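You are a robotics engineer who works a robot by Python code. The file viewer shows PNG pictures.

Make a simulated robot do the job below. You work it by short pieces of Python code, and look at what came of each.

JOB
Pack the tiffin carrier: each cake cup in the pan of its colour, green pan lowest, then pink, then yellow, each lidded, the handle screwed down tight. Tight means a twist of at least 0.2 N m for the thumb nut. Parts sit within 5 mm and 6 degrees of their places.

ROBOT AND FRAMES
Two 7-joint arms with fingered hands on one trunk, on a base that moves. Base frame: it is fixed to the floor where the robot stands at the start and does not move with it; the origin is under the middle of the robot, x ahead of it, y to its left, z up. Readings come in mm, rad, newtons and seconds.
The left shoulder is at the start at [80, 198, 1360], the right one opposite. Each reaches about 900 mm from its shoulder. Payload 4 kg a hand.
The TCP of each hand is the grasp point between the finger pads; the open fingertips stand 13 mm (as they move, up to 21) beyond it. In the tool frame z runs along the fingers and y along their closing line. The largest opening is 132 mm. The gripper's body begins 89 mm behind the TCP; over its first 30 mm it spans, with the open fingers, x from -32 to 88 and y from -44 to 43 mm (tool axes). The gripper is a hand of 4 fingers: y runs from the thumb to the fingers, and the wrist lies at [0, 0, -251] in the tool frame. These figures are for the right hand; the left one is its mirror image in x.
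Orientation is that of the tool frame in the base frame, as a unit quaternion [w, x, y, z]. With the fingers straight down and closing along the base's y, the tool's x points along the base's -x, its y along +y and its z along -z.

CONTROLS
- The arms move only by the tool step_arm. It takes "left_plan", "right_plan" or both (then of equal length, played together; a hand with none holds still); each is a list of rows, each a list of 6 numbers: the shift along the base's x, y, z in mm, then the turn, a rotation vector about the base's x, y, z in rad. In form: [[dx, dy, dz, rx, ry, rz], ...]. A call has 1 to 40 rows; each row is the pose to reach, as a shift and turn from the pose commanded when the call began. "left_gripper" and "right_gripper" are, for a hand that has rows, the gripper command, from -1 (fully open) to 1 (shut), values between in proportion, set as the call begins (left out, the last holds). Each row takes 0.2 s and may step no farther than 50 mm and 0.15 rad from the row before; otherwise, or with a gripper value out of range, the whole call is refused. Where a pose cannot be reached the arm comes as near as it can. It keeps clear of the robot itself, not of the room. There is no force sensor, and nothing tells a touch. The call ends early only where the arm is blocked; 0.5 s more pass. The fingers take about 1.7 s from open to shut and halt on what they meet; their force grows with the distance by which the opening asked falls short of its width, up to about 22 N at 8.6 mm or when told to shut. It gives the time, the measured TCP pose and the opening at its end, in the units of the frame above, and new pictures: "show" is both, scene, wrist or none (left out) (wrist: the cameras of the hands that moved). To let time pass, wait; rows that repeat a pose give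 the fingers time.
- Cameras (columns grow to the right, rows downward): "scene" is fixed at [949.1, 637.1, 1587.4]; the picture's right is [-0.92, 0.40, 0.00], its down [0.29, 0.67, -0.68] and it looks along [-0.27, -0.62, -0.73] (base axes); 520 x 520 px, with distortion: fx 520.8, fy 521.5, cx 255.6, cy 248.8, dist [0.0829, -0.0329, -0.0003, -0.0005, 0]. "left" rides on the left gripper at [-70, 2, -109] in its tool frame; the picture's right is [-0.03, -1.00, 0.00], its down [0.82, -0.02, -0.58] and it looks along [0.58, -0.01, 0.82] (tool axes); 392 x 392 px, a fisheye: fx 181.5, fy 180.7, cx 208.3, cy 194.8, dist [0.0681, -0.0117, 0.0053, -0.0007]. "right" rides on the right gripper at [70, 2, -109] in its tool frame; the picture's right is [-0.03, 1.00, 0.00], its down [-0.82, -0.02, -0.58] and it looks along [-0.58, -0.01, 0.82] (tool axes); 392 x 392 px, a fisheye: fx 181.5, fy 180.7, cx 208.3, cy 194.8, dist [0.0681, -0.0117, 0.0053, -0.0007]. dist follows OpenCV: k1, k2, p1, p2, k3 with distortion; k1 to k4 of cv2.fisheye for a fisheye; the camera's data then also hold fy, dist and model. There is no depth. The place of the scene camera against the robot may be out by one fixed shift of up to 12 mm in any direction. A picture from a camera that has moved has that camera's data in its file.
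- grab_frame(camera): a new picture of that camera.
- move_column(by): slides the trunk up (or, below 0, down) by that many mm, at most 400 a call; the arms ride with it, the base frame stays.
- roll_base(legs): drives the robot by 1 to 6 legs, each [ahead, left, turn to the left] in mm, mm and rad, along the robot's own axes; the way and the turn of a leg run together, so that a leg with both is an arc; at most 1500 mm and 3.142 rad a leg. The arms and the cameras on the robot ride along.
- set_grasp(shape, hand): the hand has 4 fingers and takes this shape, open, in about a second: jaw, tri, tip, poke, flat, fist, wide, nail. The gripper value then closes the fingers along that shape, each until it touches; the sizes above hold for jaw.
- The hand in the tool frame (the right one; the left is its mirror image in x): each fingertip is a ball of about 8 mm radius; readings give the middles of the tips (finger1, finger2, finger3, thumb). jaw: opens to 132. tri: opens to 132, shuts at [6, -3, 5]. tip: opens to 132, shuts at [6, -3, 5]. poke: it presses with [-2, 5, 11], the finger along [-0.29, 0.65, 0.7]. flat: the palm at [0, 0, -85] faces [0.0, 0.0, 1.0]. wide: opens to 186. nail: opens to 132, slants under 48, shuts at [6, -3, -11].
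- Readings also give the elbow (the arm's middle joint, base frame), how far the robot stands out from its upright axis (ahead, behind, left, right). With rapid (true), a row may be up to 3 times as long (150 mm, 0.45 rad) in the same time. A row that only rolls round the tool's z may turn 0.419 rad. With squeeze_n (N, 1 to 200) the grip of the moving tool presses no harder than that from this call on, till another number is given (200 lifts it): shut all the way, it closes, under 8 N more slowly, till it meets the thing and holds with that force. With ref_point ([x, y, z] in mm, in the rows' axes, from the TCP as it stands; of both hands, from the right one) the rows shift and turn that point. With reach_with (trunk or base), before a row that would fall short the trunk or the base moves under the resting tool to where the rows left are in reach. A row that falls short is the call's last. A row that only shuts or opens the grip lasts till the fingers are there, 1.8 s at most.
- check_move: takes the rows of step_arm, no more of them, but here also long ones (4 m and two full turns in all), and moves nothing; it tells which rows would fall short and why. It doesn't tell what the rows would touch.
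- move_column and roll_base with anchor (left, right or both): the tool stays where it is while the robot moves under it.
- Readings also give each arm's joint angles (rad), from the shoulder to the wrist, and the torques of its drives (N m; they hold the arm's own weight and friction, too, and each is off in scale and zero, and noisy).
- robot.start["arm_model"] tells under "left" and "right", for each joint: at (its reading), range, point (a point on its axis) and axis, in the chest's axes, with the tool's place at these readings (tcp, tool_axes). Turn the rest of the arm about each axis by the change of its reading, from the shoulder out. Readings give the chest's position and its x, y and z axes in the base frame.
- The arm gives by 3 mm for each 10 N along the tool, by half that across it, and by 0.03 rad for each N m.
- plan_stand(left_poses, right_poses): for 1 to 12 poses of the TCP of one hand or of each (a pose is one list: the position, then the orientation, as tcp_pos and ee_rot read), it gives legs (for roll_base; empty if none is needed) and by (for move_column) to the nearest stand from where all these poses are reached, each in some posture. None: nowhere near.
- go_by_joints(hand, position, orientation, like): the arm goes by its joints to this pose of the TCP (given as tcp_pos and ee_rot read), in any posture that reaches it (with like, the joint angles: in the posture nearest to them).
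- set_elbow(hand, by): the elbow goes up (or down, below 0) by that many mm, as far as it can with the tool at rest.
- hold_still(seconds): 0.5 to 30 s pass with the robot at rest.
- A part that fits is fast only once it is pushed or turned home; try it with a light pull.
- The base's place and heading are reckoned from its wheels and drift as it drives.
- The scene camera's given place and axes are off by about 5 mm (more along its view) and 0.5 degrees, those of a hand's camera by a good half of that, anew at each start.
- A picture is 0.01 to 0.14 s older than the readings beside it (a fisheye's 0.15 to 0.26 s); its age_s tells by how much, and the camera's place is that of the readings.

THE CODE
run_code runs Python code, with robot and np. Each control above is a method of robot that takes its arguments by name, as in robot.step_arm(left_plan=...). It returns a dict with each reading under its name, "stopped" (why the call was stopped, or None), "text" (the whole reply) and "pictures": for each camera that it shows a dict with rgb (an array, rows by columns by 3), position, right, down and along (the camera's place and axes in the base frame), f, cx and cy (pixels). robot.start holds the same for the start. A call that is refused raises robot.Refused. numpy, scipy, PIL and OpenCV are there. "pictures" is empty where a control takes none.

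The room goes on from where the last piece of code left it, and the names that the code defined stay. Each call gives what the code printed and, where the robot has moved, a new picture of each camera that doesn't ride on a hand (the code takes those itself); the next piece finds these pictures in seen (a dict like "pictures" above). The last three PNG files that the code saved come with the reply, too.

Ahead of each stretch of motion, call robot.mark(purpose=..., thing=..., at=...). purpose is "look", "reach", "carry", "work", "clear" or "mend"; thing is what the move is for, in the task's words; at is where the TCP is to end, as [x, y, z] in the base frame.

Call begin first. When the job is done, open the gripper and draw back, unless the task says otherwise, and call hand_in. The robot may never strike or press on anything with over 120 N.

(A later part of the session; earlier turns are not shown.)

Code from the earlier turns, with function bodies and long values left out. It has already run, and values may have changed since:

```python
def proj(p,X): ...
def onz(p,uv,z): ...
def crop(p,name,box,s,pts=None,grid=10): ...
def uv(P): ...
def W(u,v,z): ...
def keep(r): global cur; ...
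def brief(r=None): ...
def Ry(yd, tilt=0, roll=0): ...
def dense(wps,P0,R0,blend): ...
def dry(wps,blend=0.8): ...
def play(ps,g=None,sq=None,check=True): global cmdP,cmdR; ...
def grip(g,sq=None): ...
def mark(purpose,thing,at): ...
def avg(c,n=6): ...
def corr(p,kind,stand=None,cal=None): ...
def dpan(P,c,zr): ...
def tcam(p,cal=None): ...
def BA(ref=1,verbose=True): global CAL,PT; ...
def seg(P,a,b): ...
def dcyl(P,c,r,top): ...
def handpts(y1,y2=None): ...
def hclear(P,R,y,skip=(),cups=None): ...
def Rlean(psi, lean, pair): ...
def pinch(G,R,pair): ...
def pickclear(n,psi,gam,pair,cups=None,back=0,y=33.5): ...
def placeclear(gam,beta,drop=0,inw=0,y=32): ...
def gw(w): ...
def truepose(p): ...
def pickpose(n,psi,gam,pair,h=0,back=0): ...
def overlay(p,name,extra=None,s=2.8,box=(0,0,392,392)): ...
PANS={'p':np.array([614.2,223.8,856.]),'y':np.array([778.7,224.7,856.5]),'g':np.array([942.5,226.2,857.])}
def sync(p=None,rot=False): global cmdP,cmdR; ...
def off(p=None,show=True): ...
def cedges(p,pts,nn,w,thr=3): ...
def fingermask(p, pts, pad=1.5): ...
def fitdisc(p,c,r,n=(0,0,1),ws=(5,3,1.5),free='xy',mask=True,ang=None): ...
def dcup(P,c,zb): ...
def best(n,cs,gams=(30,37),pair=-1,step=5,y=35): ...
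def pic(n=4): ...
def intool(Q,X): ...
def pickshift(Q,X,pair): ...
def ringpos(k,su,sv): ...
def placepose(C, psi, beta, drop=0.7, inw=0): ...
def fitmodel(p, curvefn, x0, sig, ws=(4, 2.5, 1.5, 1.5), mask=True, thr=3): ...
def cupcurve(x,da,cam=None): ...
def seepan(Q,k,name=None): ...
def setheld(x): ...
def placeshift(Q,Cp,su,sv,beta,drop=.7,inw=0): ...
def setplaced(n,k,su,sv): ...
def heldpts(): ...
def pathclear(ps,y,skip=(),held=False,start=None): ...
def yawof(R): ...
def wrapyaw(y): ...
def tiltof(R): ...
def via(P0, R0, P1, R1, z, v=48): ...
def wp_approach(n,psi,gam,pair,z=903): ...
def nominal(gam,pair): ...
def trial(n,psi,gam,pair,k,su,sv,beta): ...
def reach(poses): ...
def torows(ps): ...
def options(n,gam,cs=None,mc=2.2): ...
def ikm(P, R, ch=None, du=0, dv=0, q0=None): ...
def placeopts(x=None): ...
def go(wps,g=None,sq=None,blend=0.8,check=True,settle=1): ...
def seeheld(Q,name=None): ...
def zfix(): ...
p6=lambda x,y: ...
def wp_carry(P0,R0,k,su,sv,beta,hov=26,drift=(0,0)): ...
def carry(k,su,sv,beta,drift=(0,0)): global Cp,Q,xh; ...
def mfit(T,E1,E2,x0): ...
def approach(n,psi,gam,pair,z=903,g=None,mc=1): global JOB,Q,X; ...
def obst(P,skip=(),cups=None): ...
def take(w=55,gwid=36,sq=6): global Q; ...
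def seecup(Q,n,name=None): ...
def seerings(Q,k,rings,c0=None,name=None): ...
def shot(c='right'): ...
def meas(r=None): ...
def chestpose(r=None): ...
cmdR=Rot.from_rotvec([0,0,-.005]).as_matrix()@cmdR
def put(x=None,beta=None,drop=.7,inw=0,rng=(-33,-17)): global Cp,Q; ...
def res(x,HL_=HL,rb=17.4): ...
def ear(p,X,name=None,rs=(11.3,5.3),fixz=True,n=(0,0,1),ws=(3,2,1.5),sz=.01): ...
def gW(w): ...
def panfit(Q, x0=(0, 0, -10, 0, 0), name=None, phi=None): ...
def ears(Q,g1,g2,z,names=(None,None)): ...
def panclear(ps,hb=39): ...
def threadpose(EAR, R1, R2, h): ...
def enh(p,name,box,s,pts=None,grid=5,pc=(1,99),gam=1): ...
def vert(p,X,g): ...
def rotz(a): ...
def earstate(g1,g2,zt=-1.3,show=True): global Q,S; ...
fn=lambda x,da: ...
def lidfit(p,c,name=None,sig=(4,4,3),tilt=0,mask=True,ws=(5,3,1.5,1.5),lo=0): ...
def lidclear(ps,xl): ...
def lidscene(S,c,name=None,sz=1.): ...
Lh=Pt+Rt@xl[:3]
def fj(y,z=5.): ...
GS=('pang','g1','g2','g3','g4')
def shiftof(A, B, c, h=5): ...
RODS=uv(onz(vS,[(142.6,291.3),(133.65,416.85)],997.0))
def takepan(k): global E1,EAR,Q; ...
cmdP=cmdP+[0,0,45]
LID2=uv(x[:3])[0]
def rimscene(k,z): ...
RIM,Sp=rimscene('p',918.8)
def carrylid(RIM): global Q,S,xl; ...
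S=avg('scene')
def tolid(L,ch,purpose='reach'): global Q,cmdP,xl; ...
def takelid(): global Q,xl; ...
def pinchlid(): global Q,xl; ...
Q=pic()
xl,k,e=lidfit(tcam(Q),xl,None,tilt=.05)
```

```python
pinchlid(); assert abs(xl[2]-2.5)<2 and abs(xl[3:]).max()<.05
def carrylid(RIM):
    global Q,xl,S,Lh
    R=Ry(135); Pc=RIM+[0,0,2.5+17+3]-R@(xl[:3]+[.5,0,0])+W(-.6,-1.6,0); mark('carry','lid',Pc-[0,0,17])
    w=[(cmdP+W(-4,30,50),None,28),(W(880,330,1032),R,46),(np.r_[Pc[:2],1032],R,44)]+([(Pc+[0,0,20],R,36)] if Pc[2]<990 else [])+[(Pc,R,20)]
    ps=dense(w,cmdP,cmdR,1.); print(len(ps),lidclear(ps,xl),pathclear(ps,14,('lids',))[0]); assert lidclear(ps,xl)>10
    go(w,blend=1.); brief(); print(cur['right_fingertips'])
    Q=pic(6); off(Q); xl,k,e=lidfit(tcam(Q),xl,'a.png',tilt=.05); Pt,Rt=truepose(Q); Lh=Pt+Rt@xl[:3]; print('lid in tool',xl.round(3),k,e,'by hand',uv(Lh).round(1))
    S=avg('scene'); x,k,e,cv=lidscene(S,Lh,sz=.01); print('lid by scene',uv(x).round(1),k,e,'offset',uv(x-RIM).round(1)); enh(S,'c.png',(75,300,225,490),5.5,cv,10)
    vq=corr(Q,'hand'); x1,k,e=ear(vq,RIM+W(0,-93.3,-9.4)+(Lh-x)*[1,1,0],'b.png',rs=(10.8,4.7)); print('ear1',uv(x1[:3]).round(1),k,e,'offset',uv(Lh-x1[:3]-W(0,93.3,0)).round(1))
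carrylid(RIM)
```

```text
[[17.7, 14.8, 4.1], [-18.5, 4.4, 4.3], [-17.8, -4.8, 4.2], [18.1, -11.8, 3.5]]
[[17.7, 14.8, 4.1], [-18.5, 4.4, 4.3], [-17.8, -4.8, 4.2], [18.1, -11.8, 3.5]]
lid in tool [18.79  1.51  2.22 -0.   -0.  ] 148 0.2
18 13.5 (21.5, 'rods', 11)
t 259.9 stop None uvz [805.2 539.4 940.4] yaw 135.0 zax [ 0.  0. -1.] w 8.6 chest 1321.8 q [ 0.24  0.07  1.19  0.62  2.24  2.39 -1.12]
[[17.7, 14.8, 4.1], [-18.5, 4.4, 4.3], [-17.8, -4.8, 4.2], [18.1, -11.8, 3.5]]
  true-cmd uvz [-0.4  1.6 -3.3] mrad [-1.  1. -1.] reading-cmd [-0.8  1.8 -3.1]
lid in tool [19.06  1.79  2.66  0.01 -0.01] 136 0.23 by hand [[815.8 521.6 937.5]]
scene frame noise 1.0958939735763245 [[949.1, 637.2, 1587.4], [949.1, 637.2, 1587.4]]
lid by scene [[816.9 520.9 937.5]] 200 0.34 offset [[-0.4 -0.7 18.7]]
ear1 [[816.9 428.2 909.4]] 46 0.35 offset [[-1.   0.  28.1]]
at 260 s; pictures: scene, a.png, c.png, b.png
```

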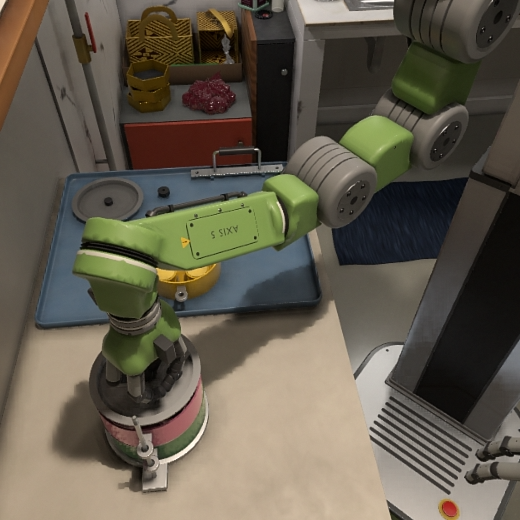

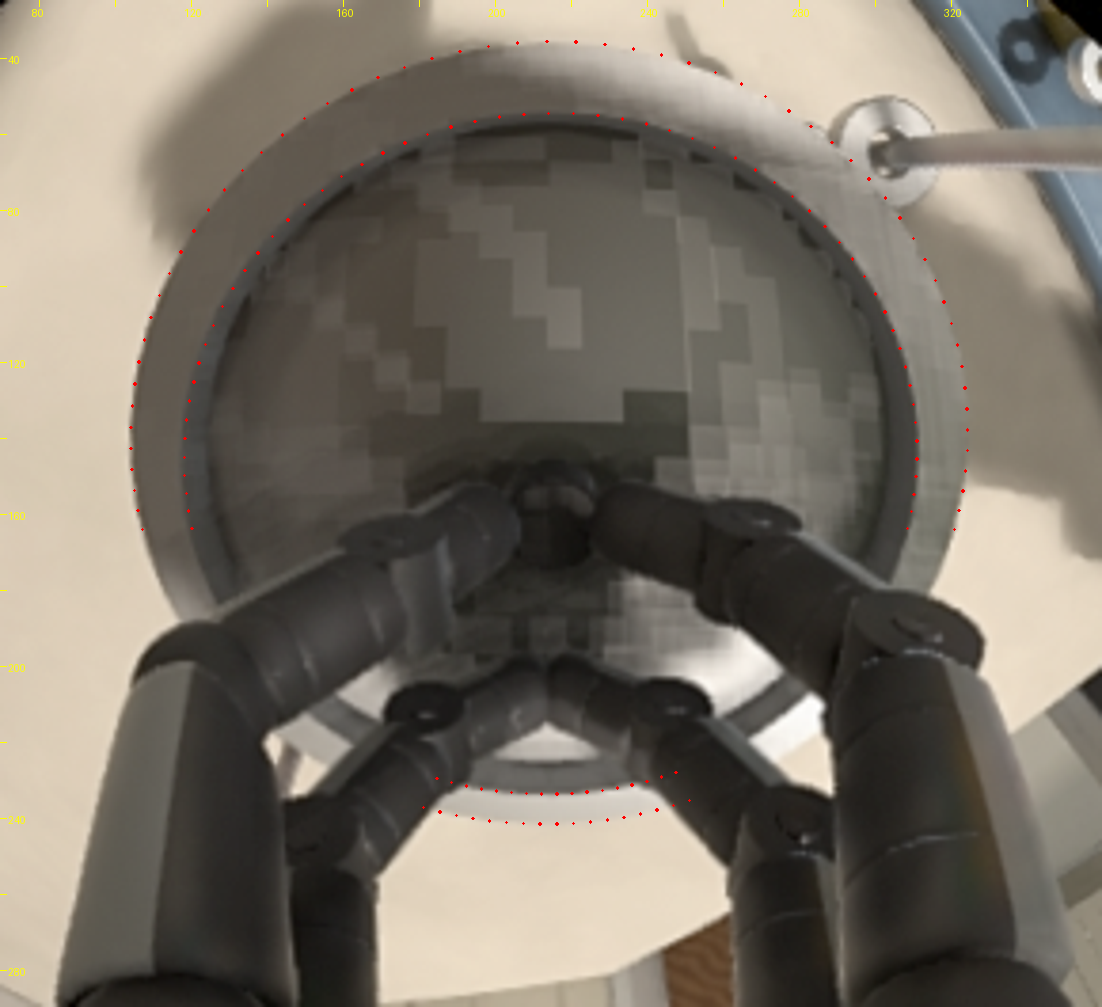

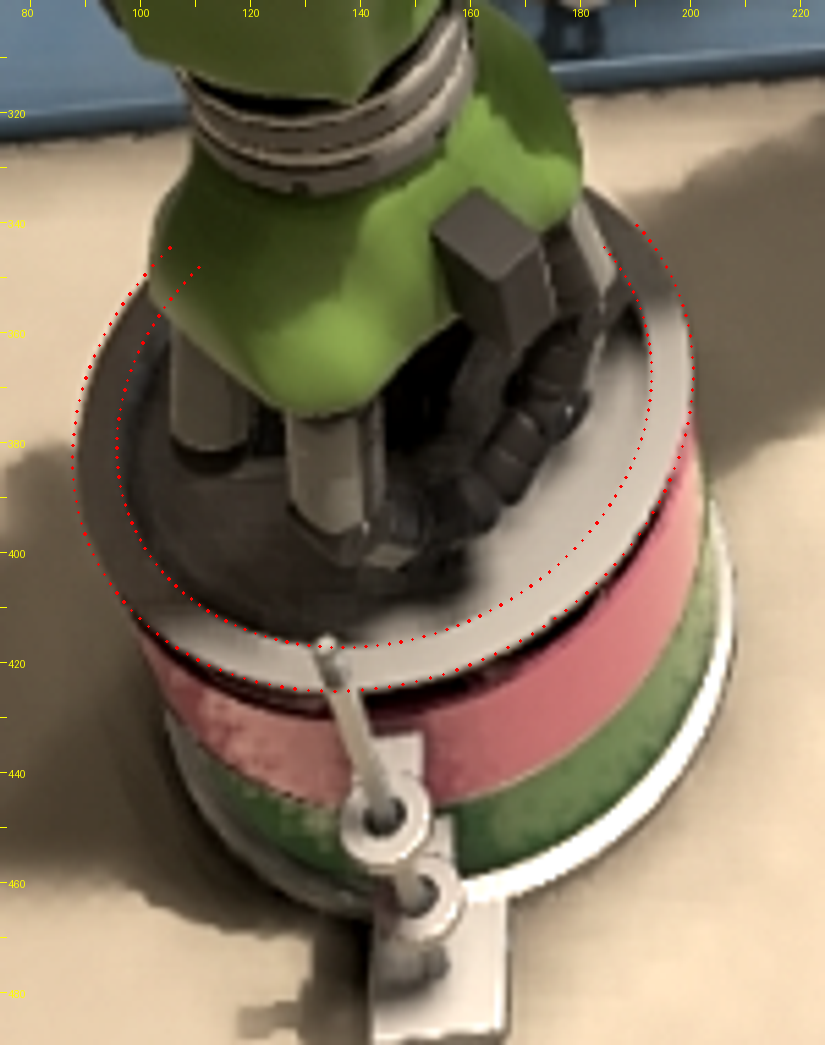

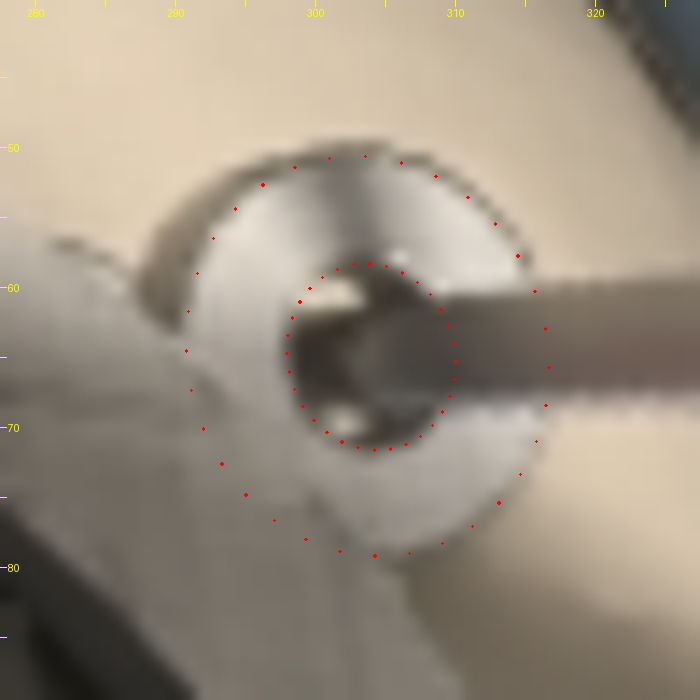

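```python
def putlid(d):
    global Q,xl,S
    x0=xl.copy(); go([(cmdP+W(*d),None,7)],blend=.3); Q=pic(6); off(Q)
    xl,k,e=lidfit(tcam(Q),xl,None,tilt=.05); Pt,Rt=truepose(Q); Lh=Pt+Rt@xl[:3]; print('lid in tool',xl.round(3),k,e,uv(Lh).round(1))
    assert abs(xl[3:]).max()<.03 and abs(Lh[2]-RIM[2]-2)<3
    mark('clear','lid',cmdP+[0,0,90]); play([(cmdP,cmdR)]*3,gW(32),200,False); tp=np.array(cur['right_fingertips']); print(tp.tolist()); assert tp[0,1]-tp[3,1]>36
    Q=pic(); xl2,k,e=lidfit(tcam(Q),xl,None,tilt=.05); Pt,Rt=truepose(Q); print('lid in tool',xl2.round(3),k,e,uv(Pt+Rt@xl2[:3]).round(1))
putlid((.8,.4,-17))
GS=GS+('panp','p1','p2','p3','p4')
w=[(np.r_[cmdP[:2],1022],None,36),(W(790,335,1022),Ry(135),46),(W(780,250,935),None,46),(W(778.7,224.7,889),None,34)]
ps=dense(w,cmdP,cmdR,.9); c=pathclear(ps[2:],95,GS); print(len(ps),c,pathclear(ps,40,GS)); assert c[0][0]>8
mark('reach','yellow pan',W(778.7,224.7,846)); go(w,g=gW(174),blend=.9); brief(); print(cur['right_fingertips'])
Q=pic(6); off(Q); Cp=seepan(Q,'y'); crop(Q,'a.png',(0,0,392,392),2.6,None,20)
S=avg('scene'); enh(S,'c.png',(80,280,225,500),5,None,10)
```

```text
true-cmd uvz [ 0.   0.6 -2.3] mrad [ 1.  4. -1.] reading-cmd [ 0.2  1.5 -4.1]
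lid in tool [19.01  1.76  2.53  0.01 -0.01] 136 0.23 [[817.1 521.  921.6]]
[[18.2, 25.5, 4.3], [-17.9, 23.1, 4.9], [-17.9, -24.0, 5.4], [17.7, -24.0, 4.7]]
lid in tool [19.08  1.38  3.31  0.01 -0.01] 145 0.22 [[818.2 521.  919.8]]
13 [(23.9, 'rods', 0), (29.7, 'rods', 6), (30.9, 'rods', 5)] [(13.3, 'rods', 6), (14.3, 'rods', 6), (18.4, 'rods', 0)]
t 266.1 stop None uvz [782.9 229.  886.7] yaw 135.0 zax [-0.  0. -1.] w 174.3 chest 1312.8 q [ 0.94 -0.4   1.28  1.01  2.21  2.42 -1.83]
[[17.6, 94.5, -8.2], [-18.0, 95.4, -8.3], [-17.8, -94.9, -7.5], [17.9, -93.8, -9.3]]
  true-cmd uvz [ 1.3  1.  -3.9] mrad [ 2.  3. -0.] reading-cmd [ 2.3  1.3 -2.3]
  pan y [778.8 222.4 856. ] map [778.7 224.7 856.5] 131 0.11
scene frame noise 1.094093235985334 [[949.1, 637.2, 1587.4], [949.1, 637.2, 1587.4]]
at 266 s; pictures: scene, a.png, c.png
```

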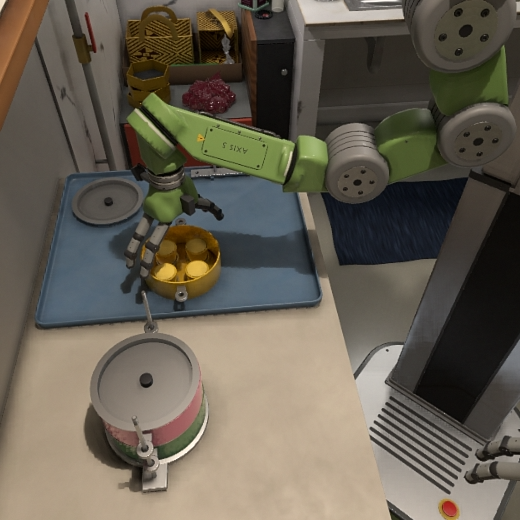

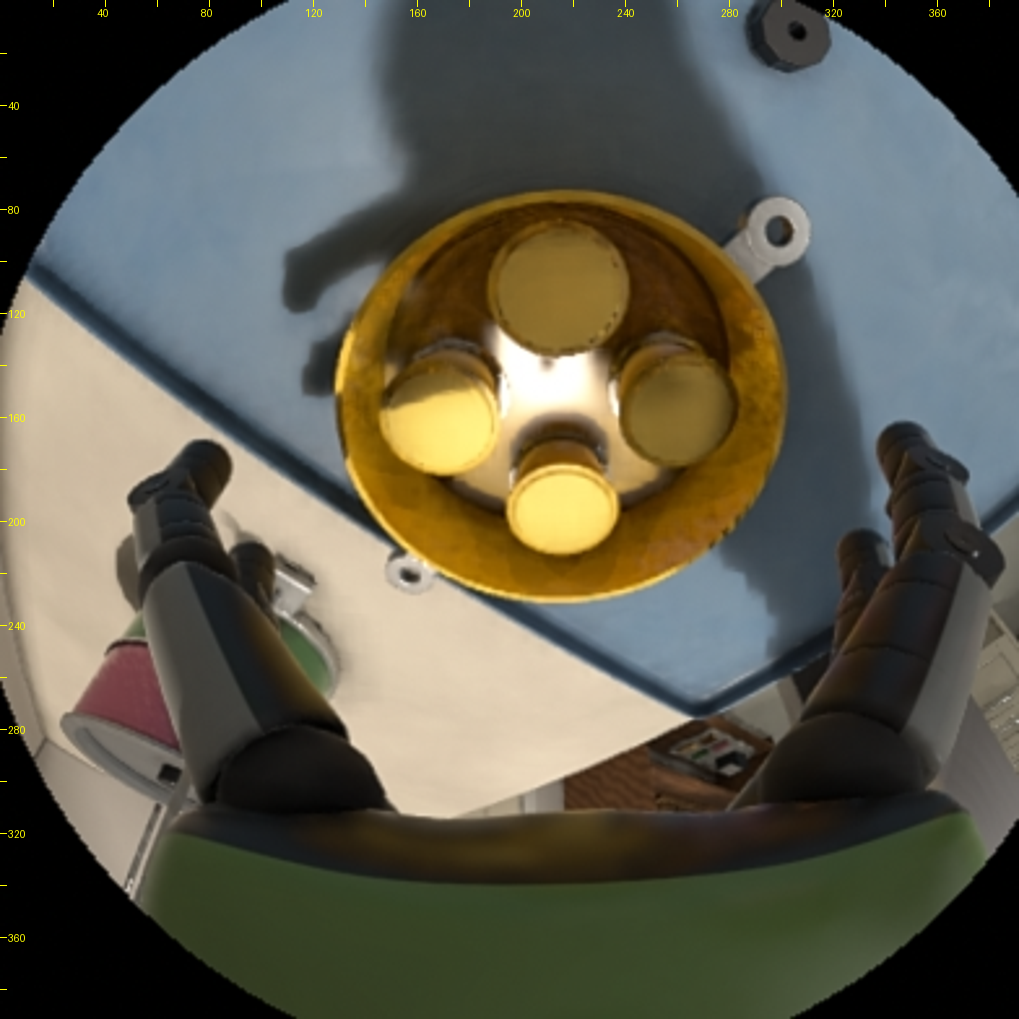

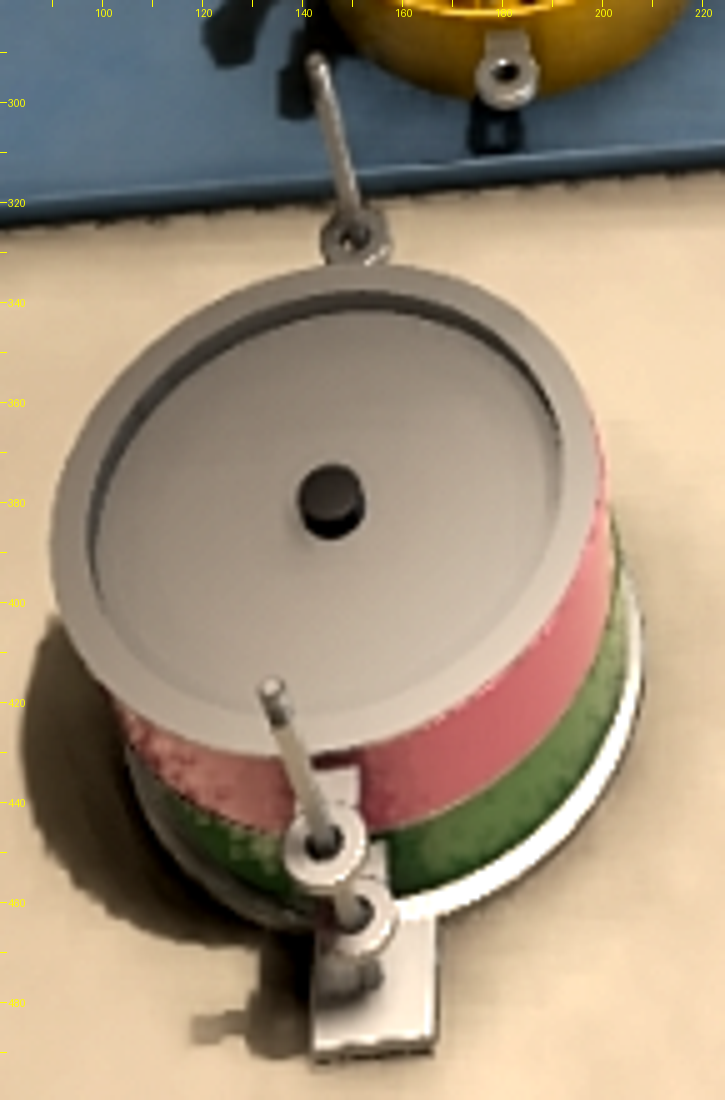

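```python
vs=corr(S,'scene'); x,k,e=lidfit(vs,W(817,521,921),None,sig=(4,4,.01),mask=False,ws=(3,2,1.5),tilt=.03); print('lid',uv(x[:3]).round(1),x[3:].round(3),k,e)
for nm,c in (('tip1',(142.6,293)),('tab2 corner L',(143,489)),('tab2 corner R',(166,487))): print(nm,shiftof(Sp,S,c))
S_rod=S
E0=takepan('y'); tp=np.array(cur['right_fingertips']); assert tp[0,1]-tp[3,1]<158 and tp[1,1]-tp[2,1]<158
mark('carry','yellow pan',W(816.5,521,962)); keep(robot.move_column(by=55)); cmdP=cmdP+[0,0,55]; brief(); print(cur['right_fingertips'])
Q=pic(); off(Q); E1=ears(Q,E0[0][1],E0[1][1],-.6); print([(a[0].round(1),a[1].round(1),a[3]) for a in E1],np.linalg.norm(E1[0][0]-E1[1][0]))
EAR=[a[0] for a in E1]; P,R=threadpose(EAR,W(*RODS[0]),W(*RODS[1]),19); P=P+W(0,0,3.5); print(uv(P)[0],yawof(R))
w=[(W(790,265,975),None,38),(W(800,335,1050),None,42),(np.r_[P[:2],1050],R,42),(P,R,20)]
ps=dense(w,cmdP,cmdR,.9); print(panclear(ps)); dry(w,.9)
```

```text
lid [[819.  521.1 921. ]] [ 0.01 -0.  ] 232 0.18
tip1 (array([-0.08, -0.11]), 0.61)
tab2 corner L (array([-0.02,  0.02]), 0.04)
tab2 corner R (array([0.01, 0.  ]), 0.04)
[ -1.2   -3.29 -40.15]
[[17.9, 76.5, 2.5], [-18.2, 77.9, 2.5], [-17.6, -79.2, 0.9], [18.4, -78.3, 2.5]] 142.0
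  true-cmd uvz [ 3.4  1.2 -1.8] mrad [ 1.  3. -0.] reading-cmd [ 3.3  0.3 -1.6]
  pan y [780.1 224.7 857.9] map [778.7 224.7 856.5] 92 0.11
  rim in tool [ -2.1  -0.9 -10.8]
[(array([69.3, 64.4, -1.8]), array([322.8,  90.8]), 0.39), (array([-69.2, -66.3,  -1.8]), array([145.7, 251.8]), 0.14)] 190.35740236541383
t 269.8 stop None uvz [783.5 225.2 899.9] yaw 135.0 zax [ 0.  0. -1.] w 140.3 chest 1363.6 q [ 0.95 -0.37  1.16  1.03  2.31  2.29 -1.75]
[[17.9, 76.5, 2.5], [-18.2, 77.9, 2.5], [-17.6, -79.2, 0.9], [18.4, -78.3, 2.5]]
  true-cmd uvz [ 4.5  0.1 -3.8] mrad [-1.  3. -0.] reading-cmd [ 4.1  0.8 -3.9]
[(array([69.9, 64.9, -0.6]), array([322.5,  89.6]), 0.55), (array([-69.5, -66.6,  -0.6]), array([145.8, 251. ]), 0.21)] 191.58792579178473
[ 815.53  520.68 1018.9 ] 133.30272529455425
12.0
12 every row is in reach
at 270 s; pictures: scene
```

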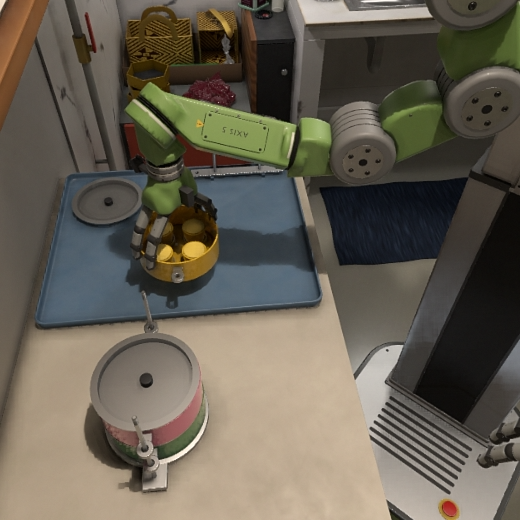

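```python
Q=pic(8); T=tcam(Q)
best_=[]
for g in ((322,93),(320,95),(320,92),(323,96),(318,94)):
    x,k,e=ear(T,onz(T,[g],-1.)[0],None,rs=(10.9,4.8)); best_.append((e,k,proj(T,x[:3])[0])); print(g,x.round(1),k,e)
g=min(best_,key=lambda a:a[0])[2]; E1=ears(Q,g,E1[1][1],-1.,('a.png','b.png')); print([(a[0].round(1),a[1].round(1),a[3]) for a in E1],np.linalg.norm(E1[0][0]-E1[1][0]))
crop(Q,'c.png',(0,0,392,392),2.6,None,20)
```

```text
(322, 93) [64.2 64.8 -1.  10.7  4.7] 50 0.18
(320, 95) [64.  64.8 -1.  10.5  4.9] 64 0.15
(320, 92) [69.2 62.5 -1.  10.5  4.8] 26 0.32
(323, 96) [64.  64.8 -1.  10.5  4.9] 64 0.12
(318, 94) [65.6 61.9 -1.  10.7  4.8] 33 0.49
[(array([64. , 64.8, -1. ]), array([321.3,  99.4]), 0.11), (array([-68.9, -66.3,  -1. ]), array([145.9, 251. ]), 0.2)] 186.69335429510582
at 270 s; pictures: a.png, b.png, c.png
```

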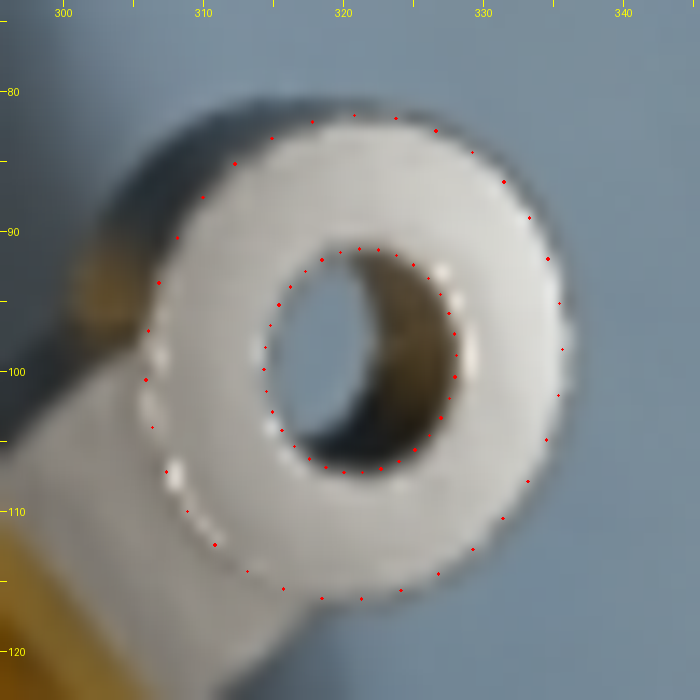

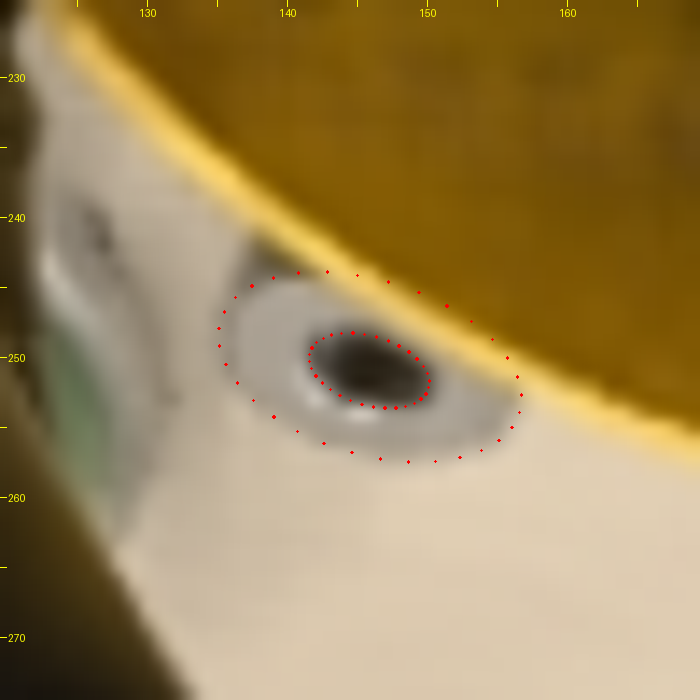

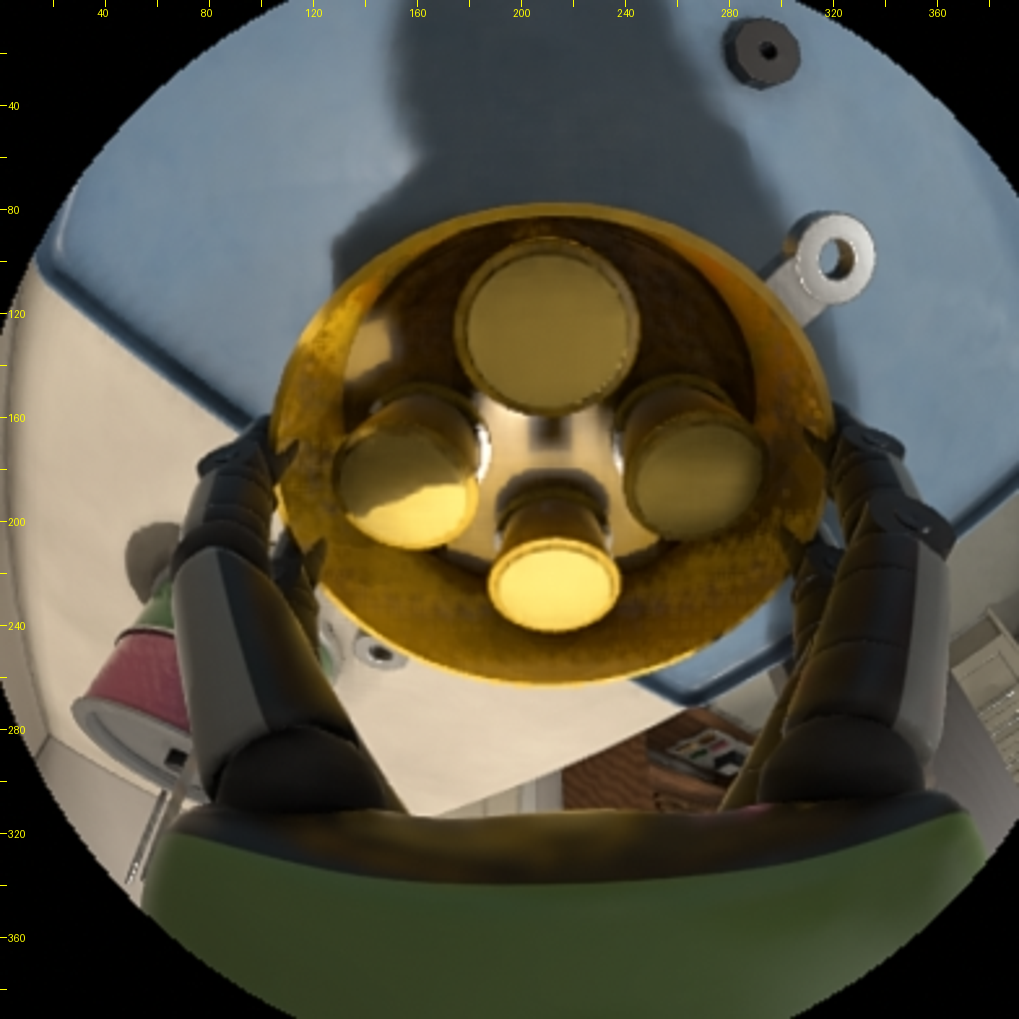

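```python
EAR=[a[0] for a in E1]; P,R=threadpose(EAR,W(*RODS[0]),W(*RODS[1]),18); P=P+W(0,0,3.5); print(uv(P)[0],yawof(R))
w=[(W(790,265,975),None,38),(W(800,335,1051),None,42),(np.r_[P[:2],1051],R,42),(P,R,18)]
go(w,blend=.9); brief(); print(cur['right_fingertips'])
E1,EW,X2=earstate(E1[0][1],E1[1][1],zt=-1.); off(Q); print(RODS.round(1))
```

```text
[ 817.51  518.84 1017.5 ] 134.5763891455572
t 272.7 stop None uvz [ 822.7  524.9 1014.5] yaw 134.4 zax [-0. -0. -1.] w 139.5 chest 1367.1 q [ 0.29  0.13  1.17  0.65  2.13  2.53 -1.25]
[[18.0, 77.3, 3.0], [-18.2, 77.9, 2.5], [-17.5, -79.0, 2.0], [18.3, -77.7, 1.6]]
 ears px [array([322.5,  99.4]), array([146.4, 250. ])] [0.15, 0.23] sep 185.4
 by hand [[819.2, 429.2, 1015.0], [820.6, 614.7, 1014.9]] ear2 tri [ 819.8  616.8 1013.3] [[-0.1, 0.0], [0.1, 0.0]] 63 0.14
  true-cmd uvz [ 3.6  2.1 -3.6] mrad [-0.  1. -2.] reading-cmd [ 3.3  3.  -3. ]
[[816.3 427.6 997. ]
 [816.3 614.6 997. ]]
at 273 s; pictures: scene, a.png, b.png
```

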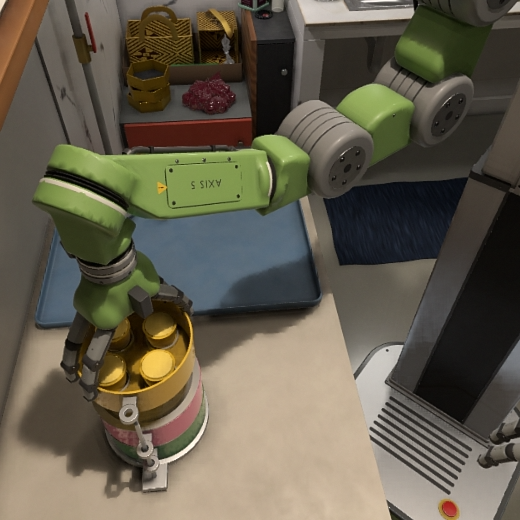

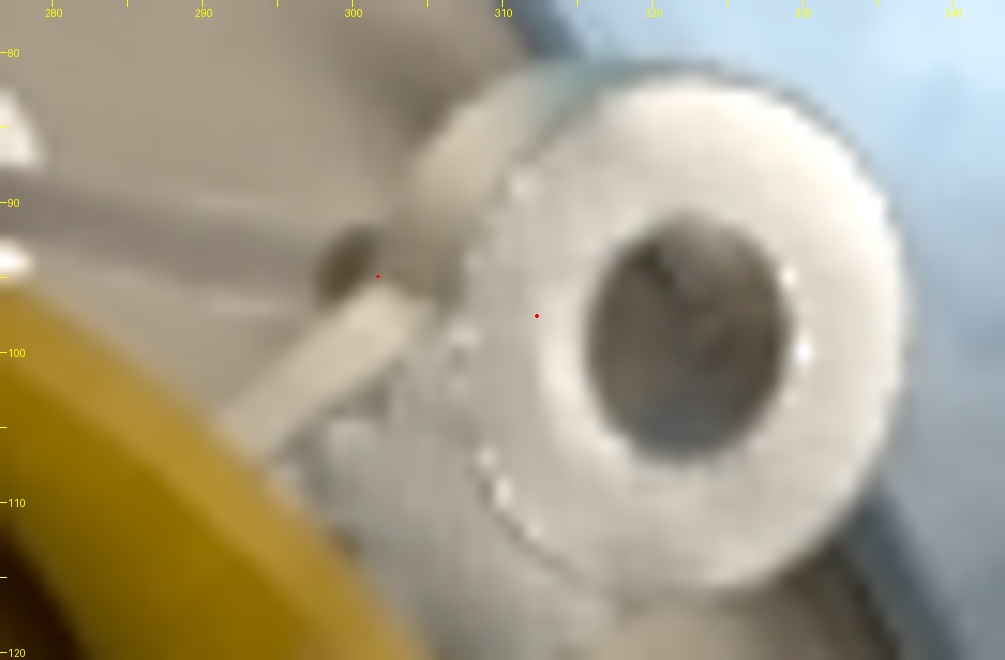

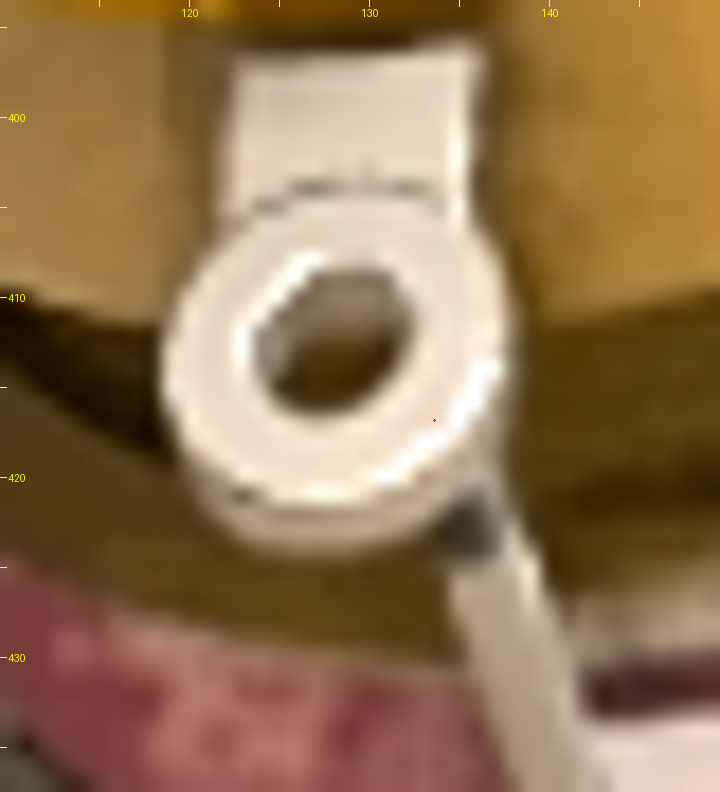

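```python
go([(cmdP+W(-2.8,-1.6,-5),rotz(.005)@cmdR,5)],blend=.3); E1,EW,X2=earstate(E1[0][1],E1[1][1],zt=-.3); off(Q); print(RODS.round(1))
```

```text
ears px [array([322.5,  99.4]), array([146.4, 250. ])] [0.14, 0.22] sep 186.7
 by hand [[816.1, 427.3, 1009.8], [816.2, 614.0, 1009.4]] ear2 tri [ 816.3  614.8 1008.9] [[0.3, -0.1], [-0.4, -0.1]] 61 0.11
  true-cmd uvz [ 3.   2.  -3.2] mrad [-2.  3. -0.] reading-cmd [ 2.5  1.  -4.2]
[[816.3 427.6 997. ]
 [816.3 614.6 997. ]]
at 273 s; pictures: scene, a.png, b.png
```

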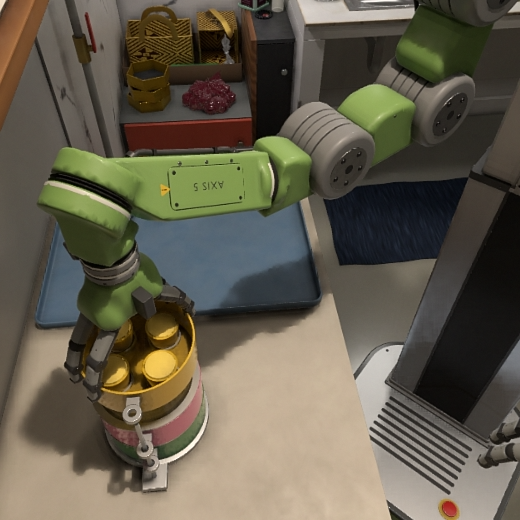

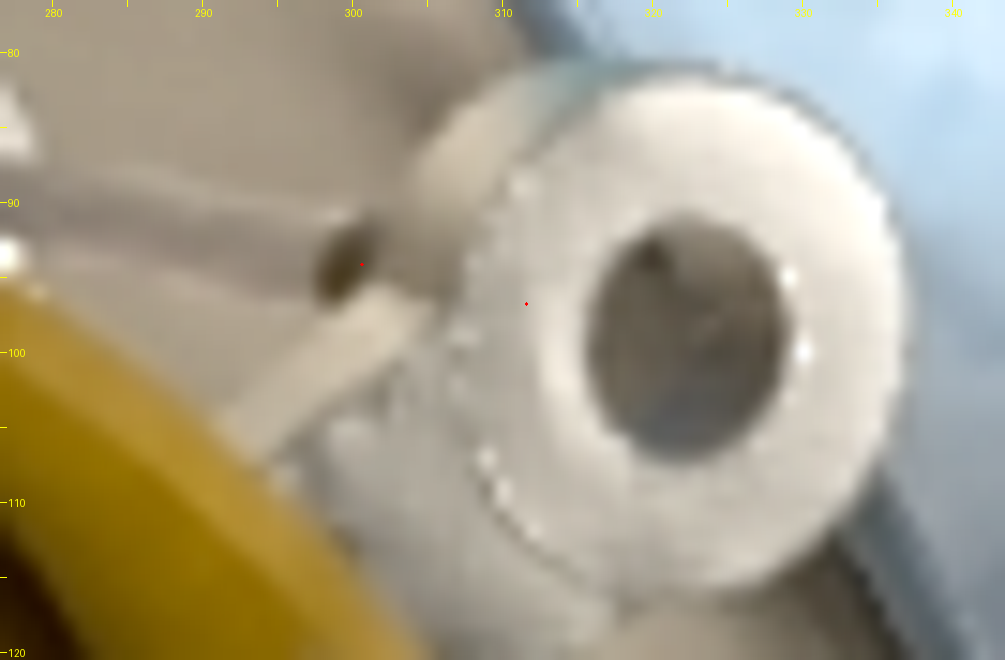

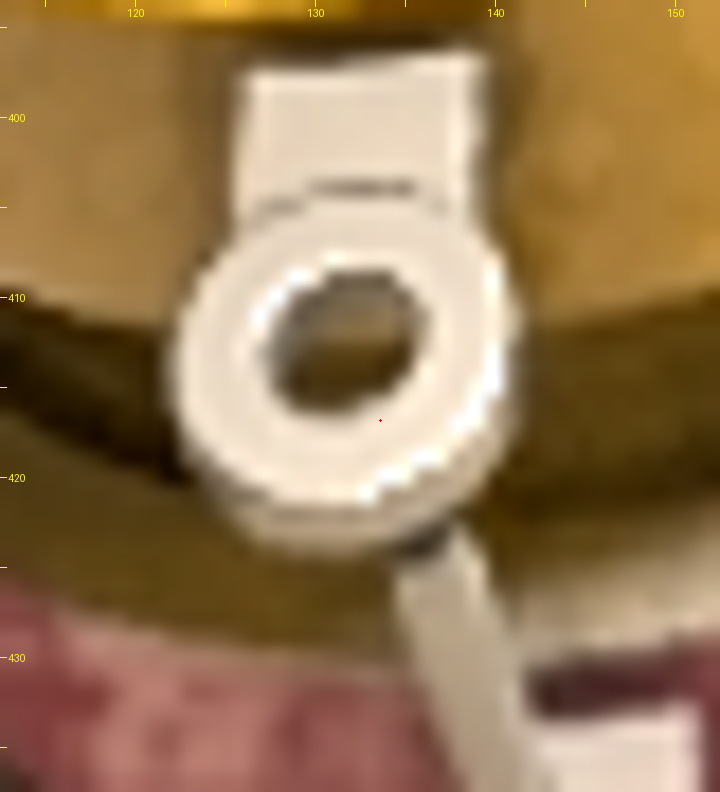

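```python
Ep=E1; go([(cmdP+W(.7,0,-15),None,6)],blend=.3,settle=0); E1,EW,X2=earstate(E1[0][1],E1[1][1],zt=-.3); off(Q)
assert max(np.abs(E1[i][1]-Ep[i][1]).max() for i in (0,1))<1 and X2[2]<997
dz=961.2-(X2[2]+EW[0][2])/2; print(dz); P=cmdP+W(.6,-.3,dz)
go([(P+[0,0,8],None,14),(P,None,6)],blend=.5); brief(); E1,EW,X2=earstate(E1[0][1],E1[1][1],zt=-.3,show=False); off(Q); print(cur['right_fingertips'])
enh(S,'c.png',(65,300,225,500),5,None,10)
```

```text
ears px [array([323.2,  99.5]), array([146.4, 249.3])] [0.18, 0.23] sep 186.0
 by hand [[815.9, 427.2, 994.0], [817.4, 613.2, 993.3]] ear2 tri [817.3 614.5 992.5] [[0.2, -0.1], [-0.3, -0.1]] 63 0.11
  true-cmd uvz [ 2.8  2.4 -4.1] mrad [-2.  4. -2.] reading-cmd [ 3.4  0.2 -2.6]
-32.06116751823629
t 276.0 stop None uvz [820.  520.8 965.9] yaw 134.7 zax [-0.    0.01 -1.  ] w 139.5 chest 1366.8 q [ 0.29  0.11  1.02  0.74  2.25  2.39 -1.16]
 ears px [array([325.1, 100.2]), array([147.4, 248.9])] [0.22, 0.27] sep 185.4
 by hand [[816.7, 425.2, 964.9], [819.1, 610.6, 966.2]] ear2 tri [818.2 610.2 966.2] [[-0.8, 0.4], [1.0, 0.3]] 41 0.57
  true-cmd uvz [ 4.2  1.5 -0.2] mrad [ 8.  1. -3.] reading-cmd [2.1 0.8 0.5]
[[17.4, 77.2, 2.2], [-18.2, 77.8, 0.7], [-18.4, -78.4, 2.4], [18.1, -76.8, 3.4]]
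at 276 s; pictures: scene, a.png, b.png, c.png
```

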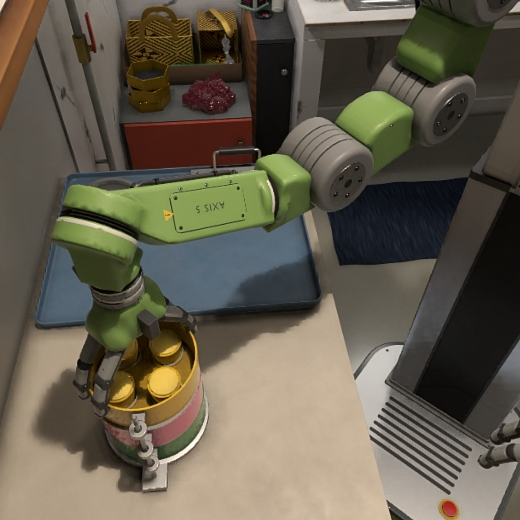

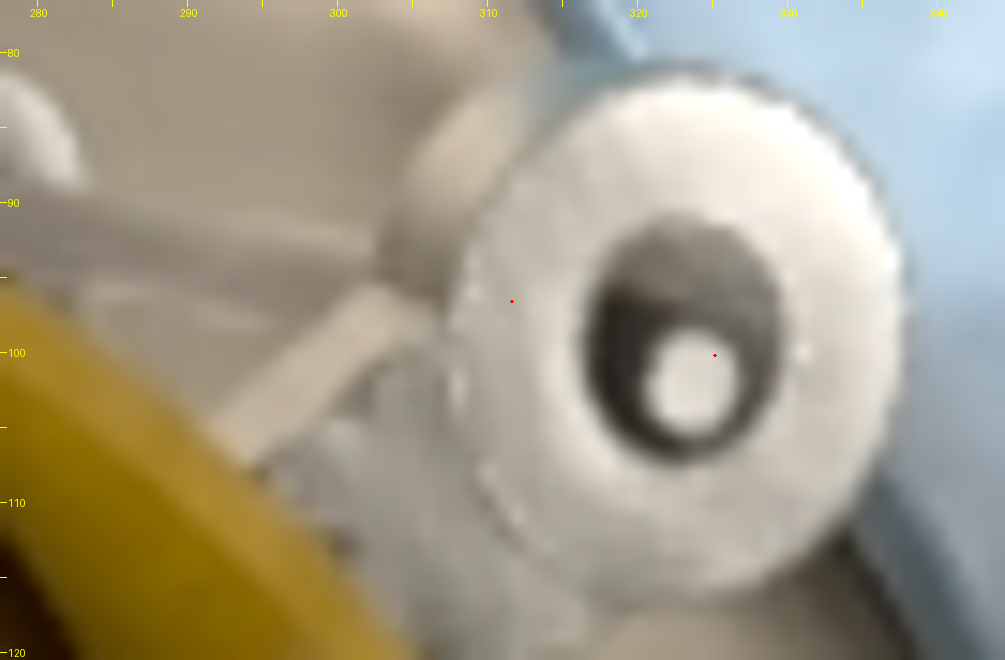

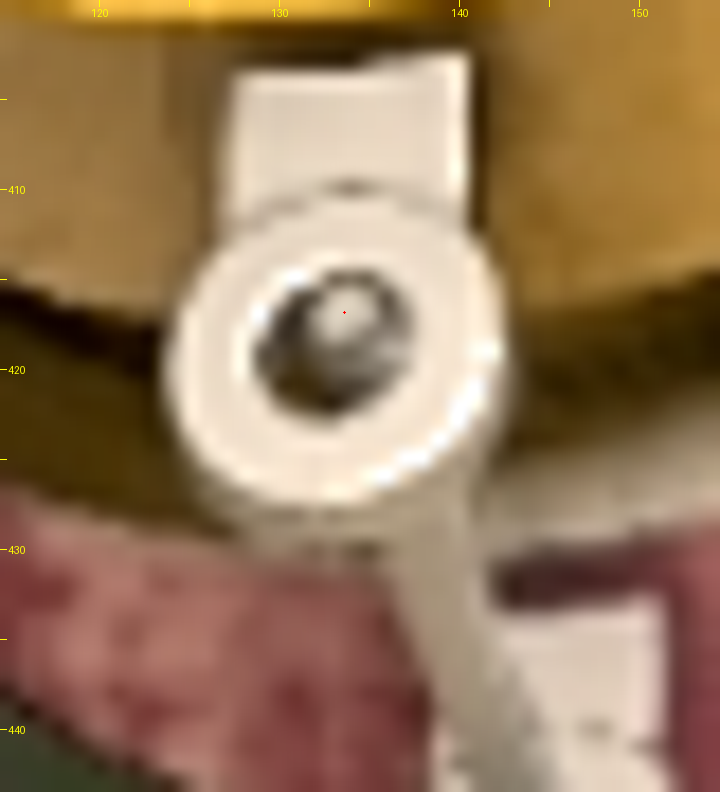

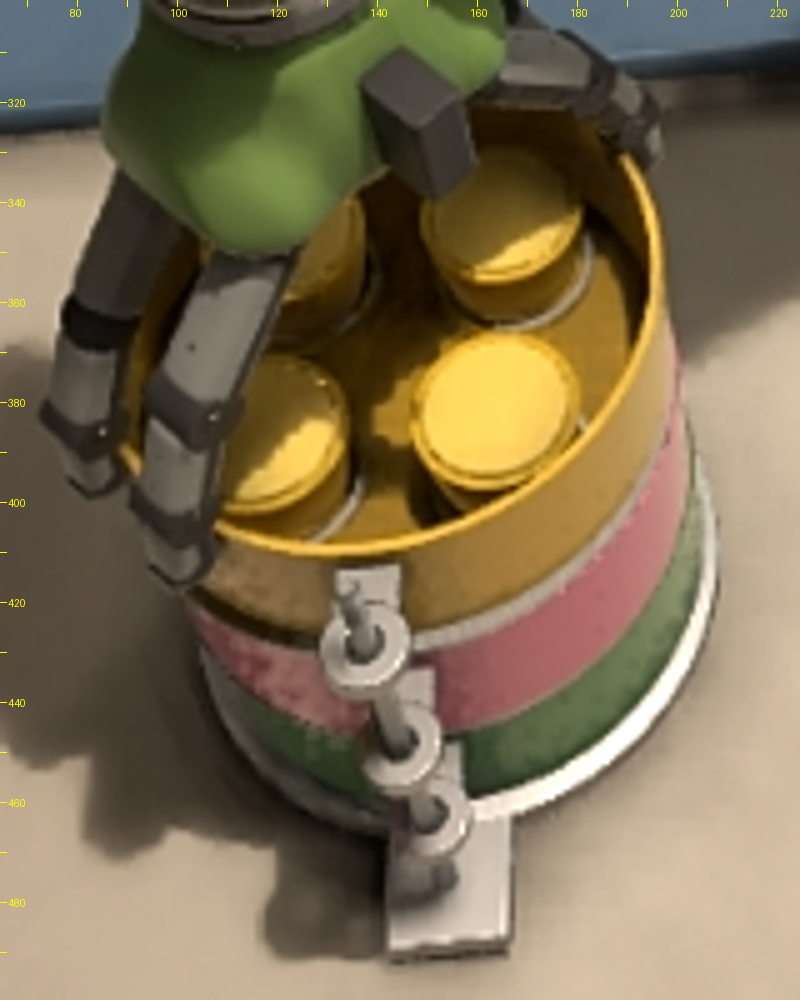

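```python
go([(cmdP+W(-1.2,1.8,2.2),None,4)],blend=.3,settle=0); print(uv(meas()[0]-cmdP).round(1))
mark('clear','yellow pan',W(816,521,1020)); grip(gW(166),200); print(cur['right_fingertips']); brief()
Q=pic(); off(Q); PANS['y']=np.array([816.5,521.1,971.]); Cp=seepan(Q,'y')
S=avg('scene'); enh(S,'b.png',(65,300,225,500),5,None,10); crop(Q,'a.png',(0,0,392,392),2.6,None,20)
print(shiftof(S_rod,S,(143,489)),shiftof(S_rod,S,(166,487)))
```

```text
[[ 3.  -0.5 -1.3]]
[[18.2, 91.3, -5.6], [-17.2, 92.0, -7.0], [-18.5, -90.8, -6.4], [18.3, -91.3, -6.3]]
t 278.3 stop None uvz [819.6 521.  965.8] yaw 134.7 zax [ 0.  0. -1.] w 168.4 chest 1365.7 q [ 0.29  0.11  1.03  0.74  2.24  2.39 -1.16]
  true-cmd uvz [ 4.1  0.1 -2.2] mrad [1. 2. 0.] reading-cmd [ 2.9 -0.8 -1.8]
  pan y [816.8 520.9 972.3] map [816.5 521.1 971. ] 103 0.18
scene frame noise 1.092855272083053 [[949.1, 637.2, 1587.4], [949.1, 637.2, 1587.4]]
(array([0.01, 0.01]), 0.06) (array([-0.01,  0.03]), 0.04)
at 278 s; pictures: scene, b.png, a.png
```

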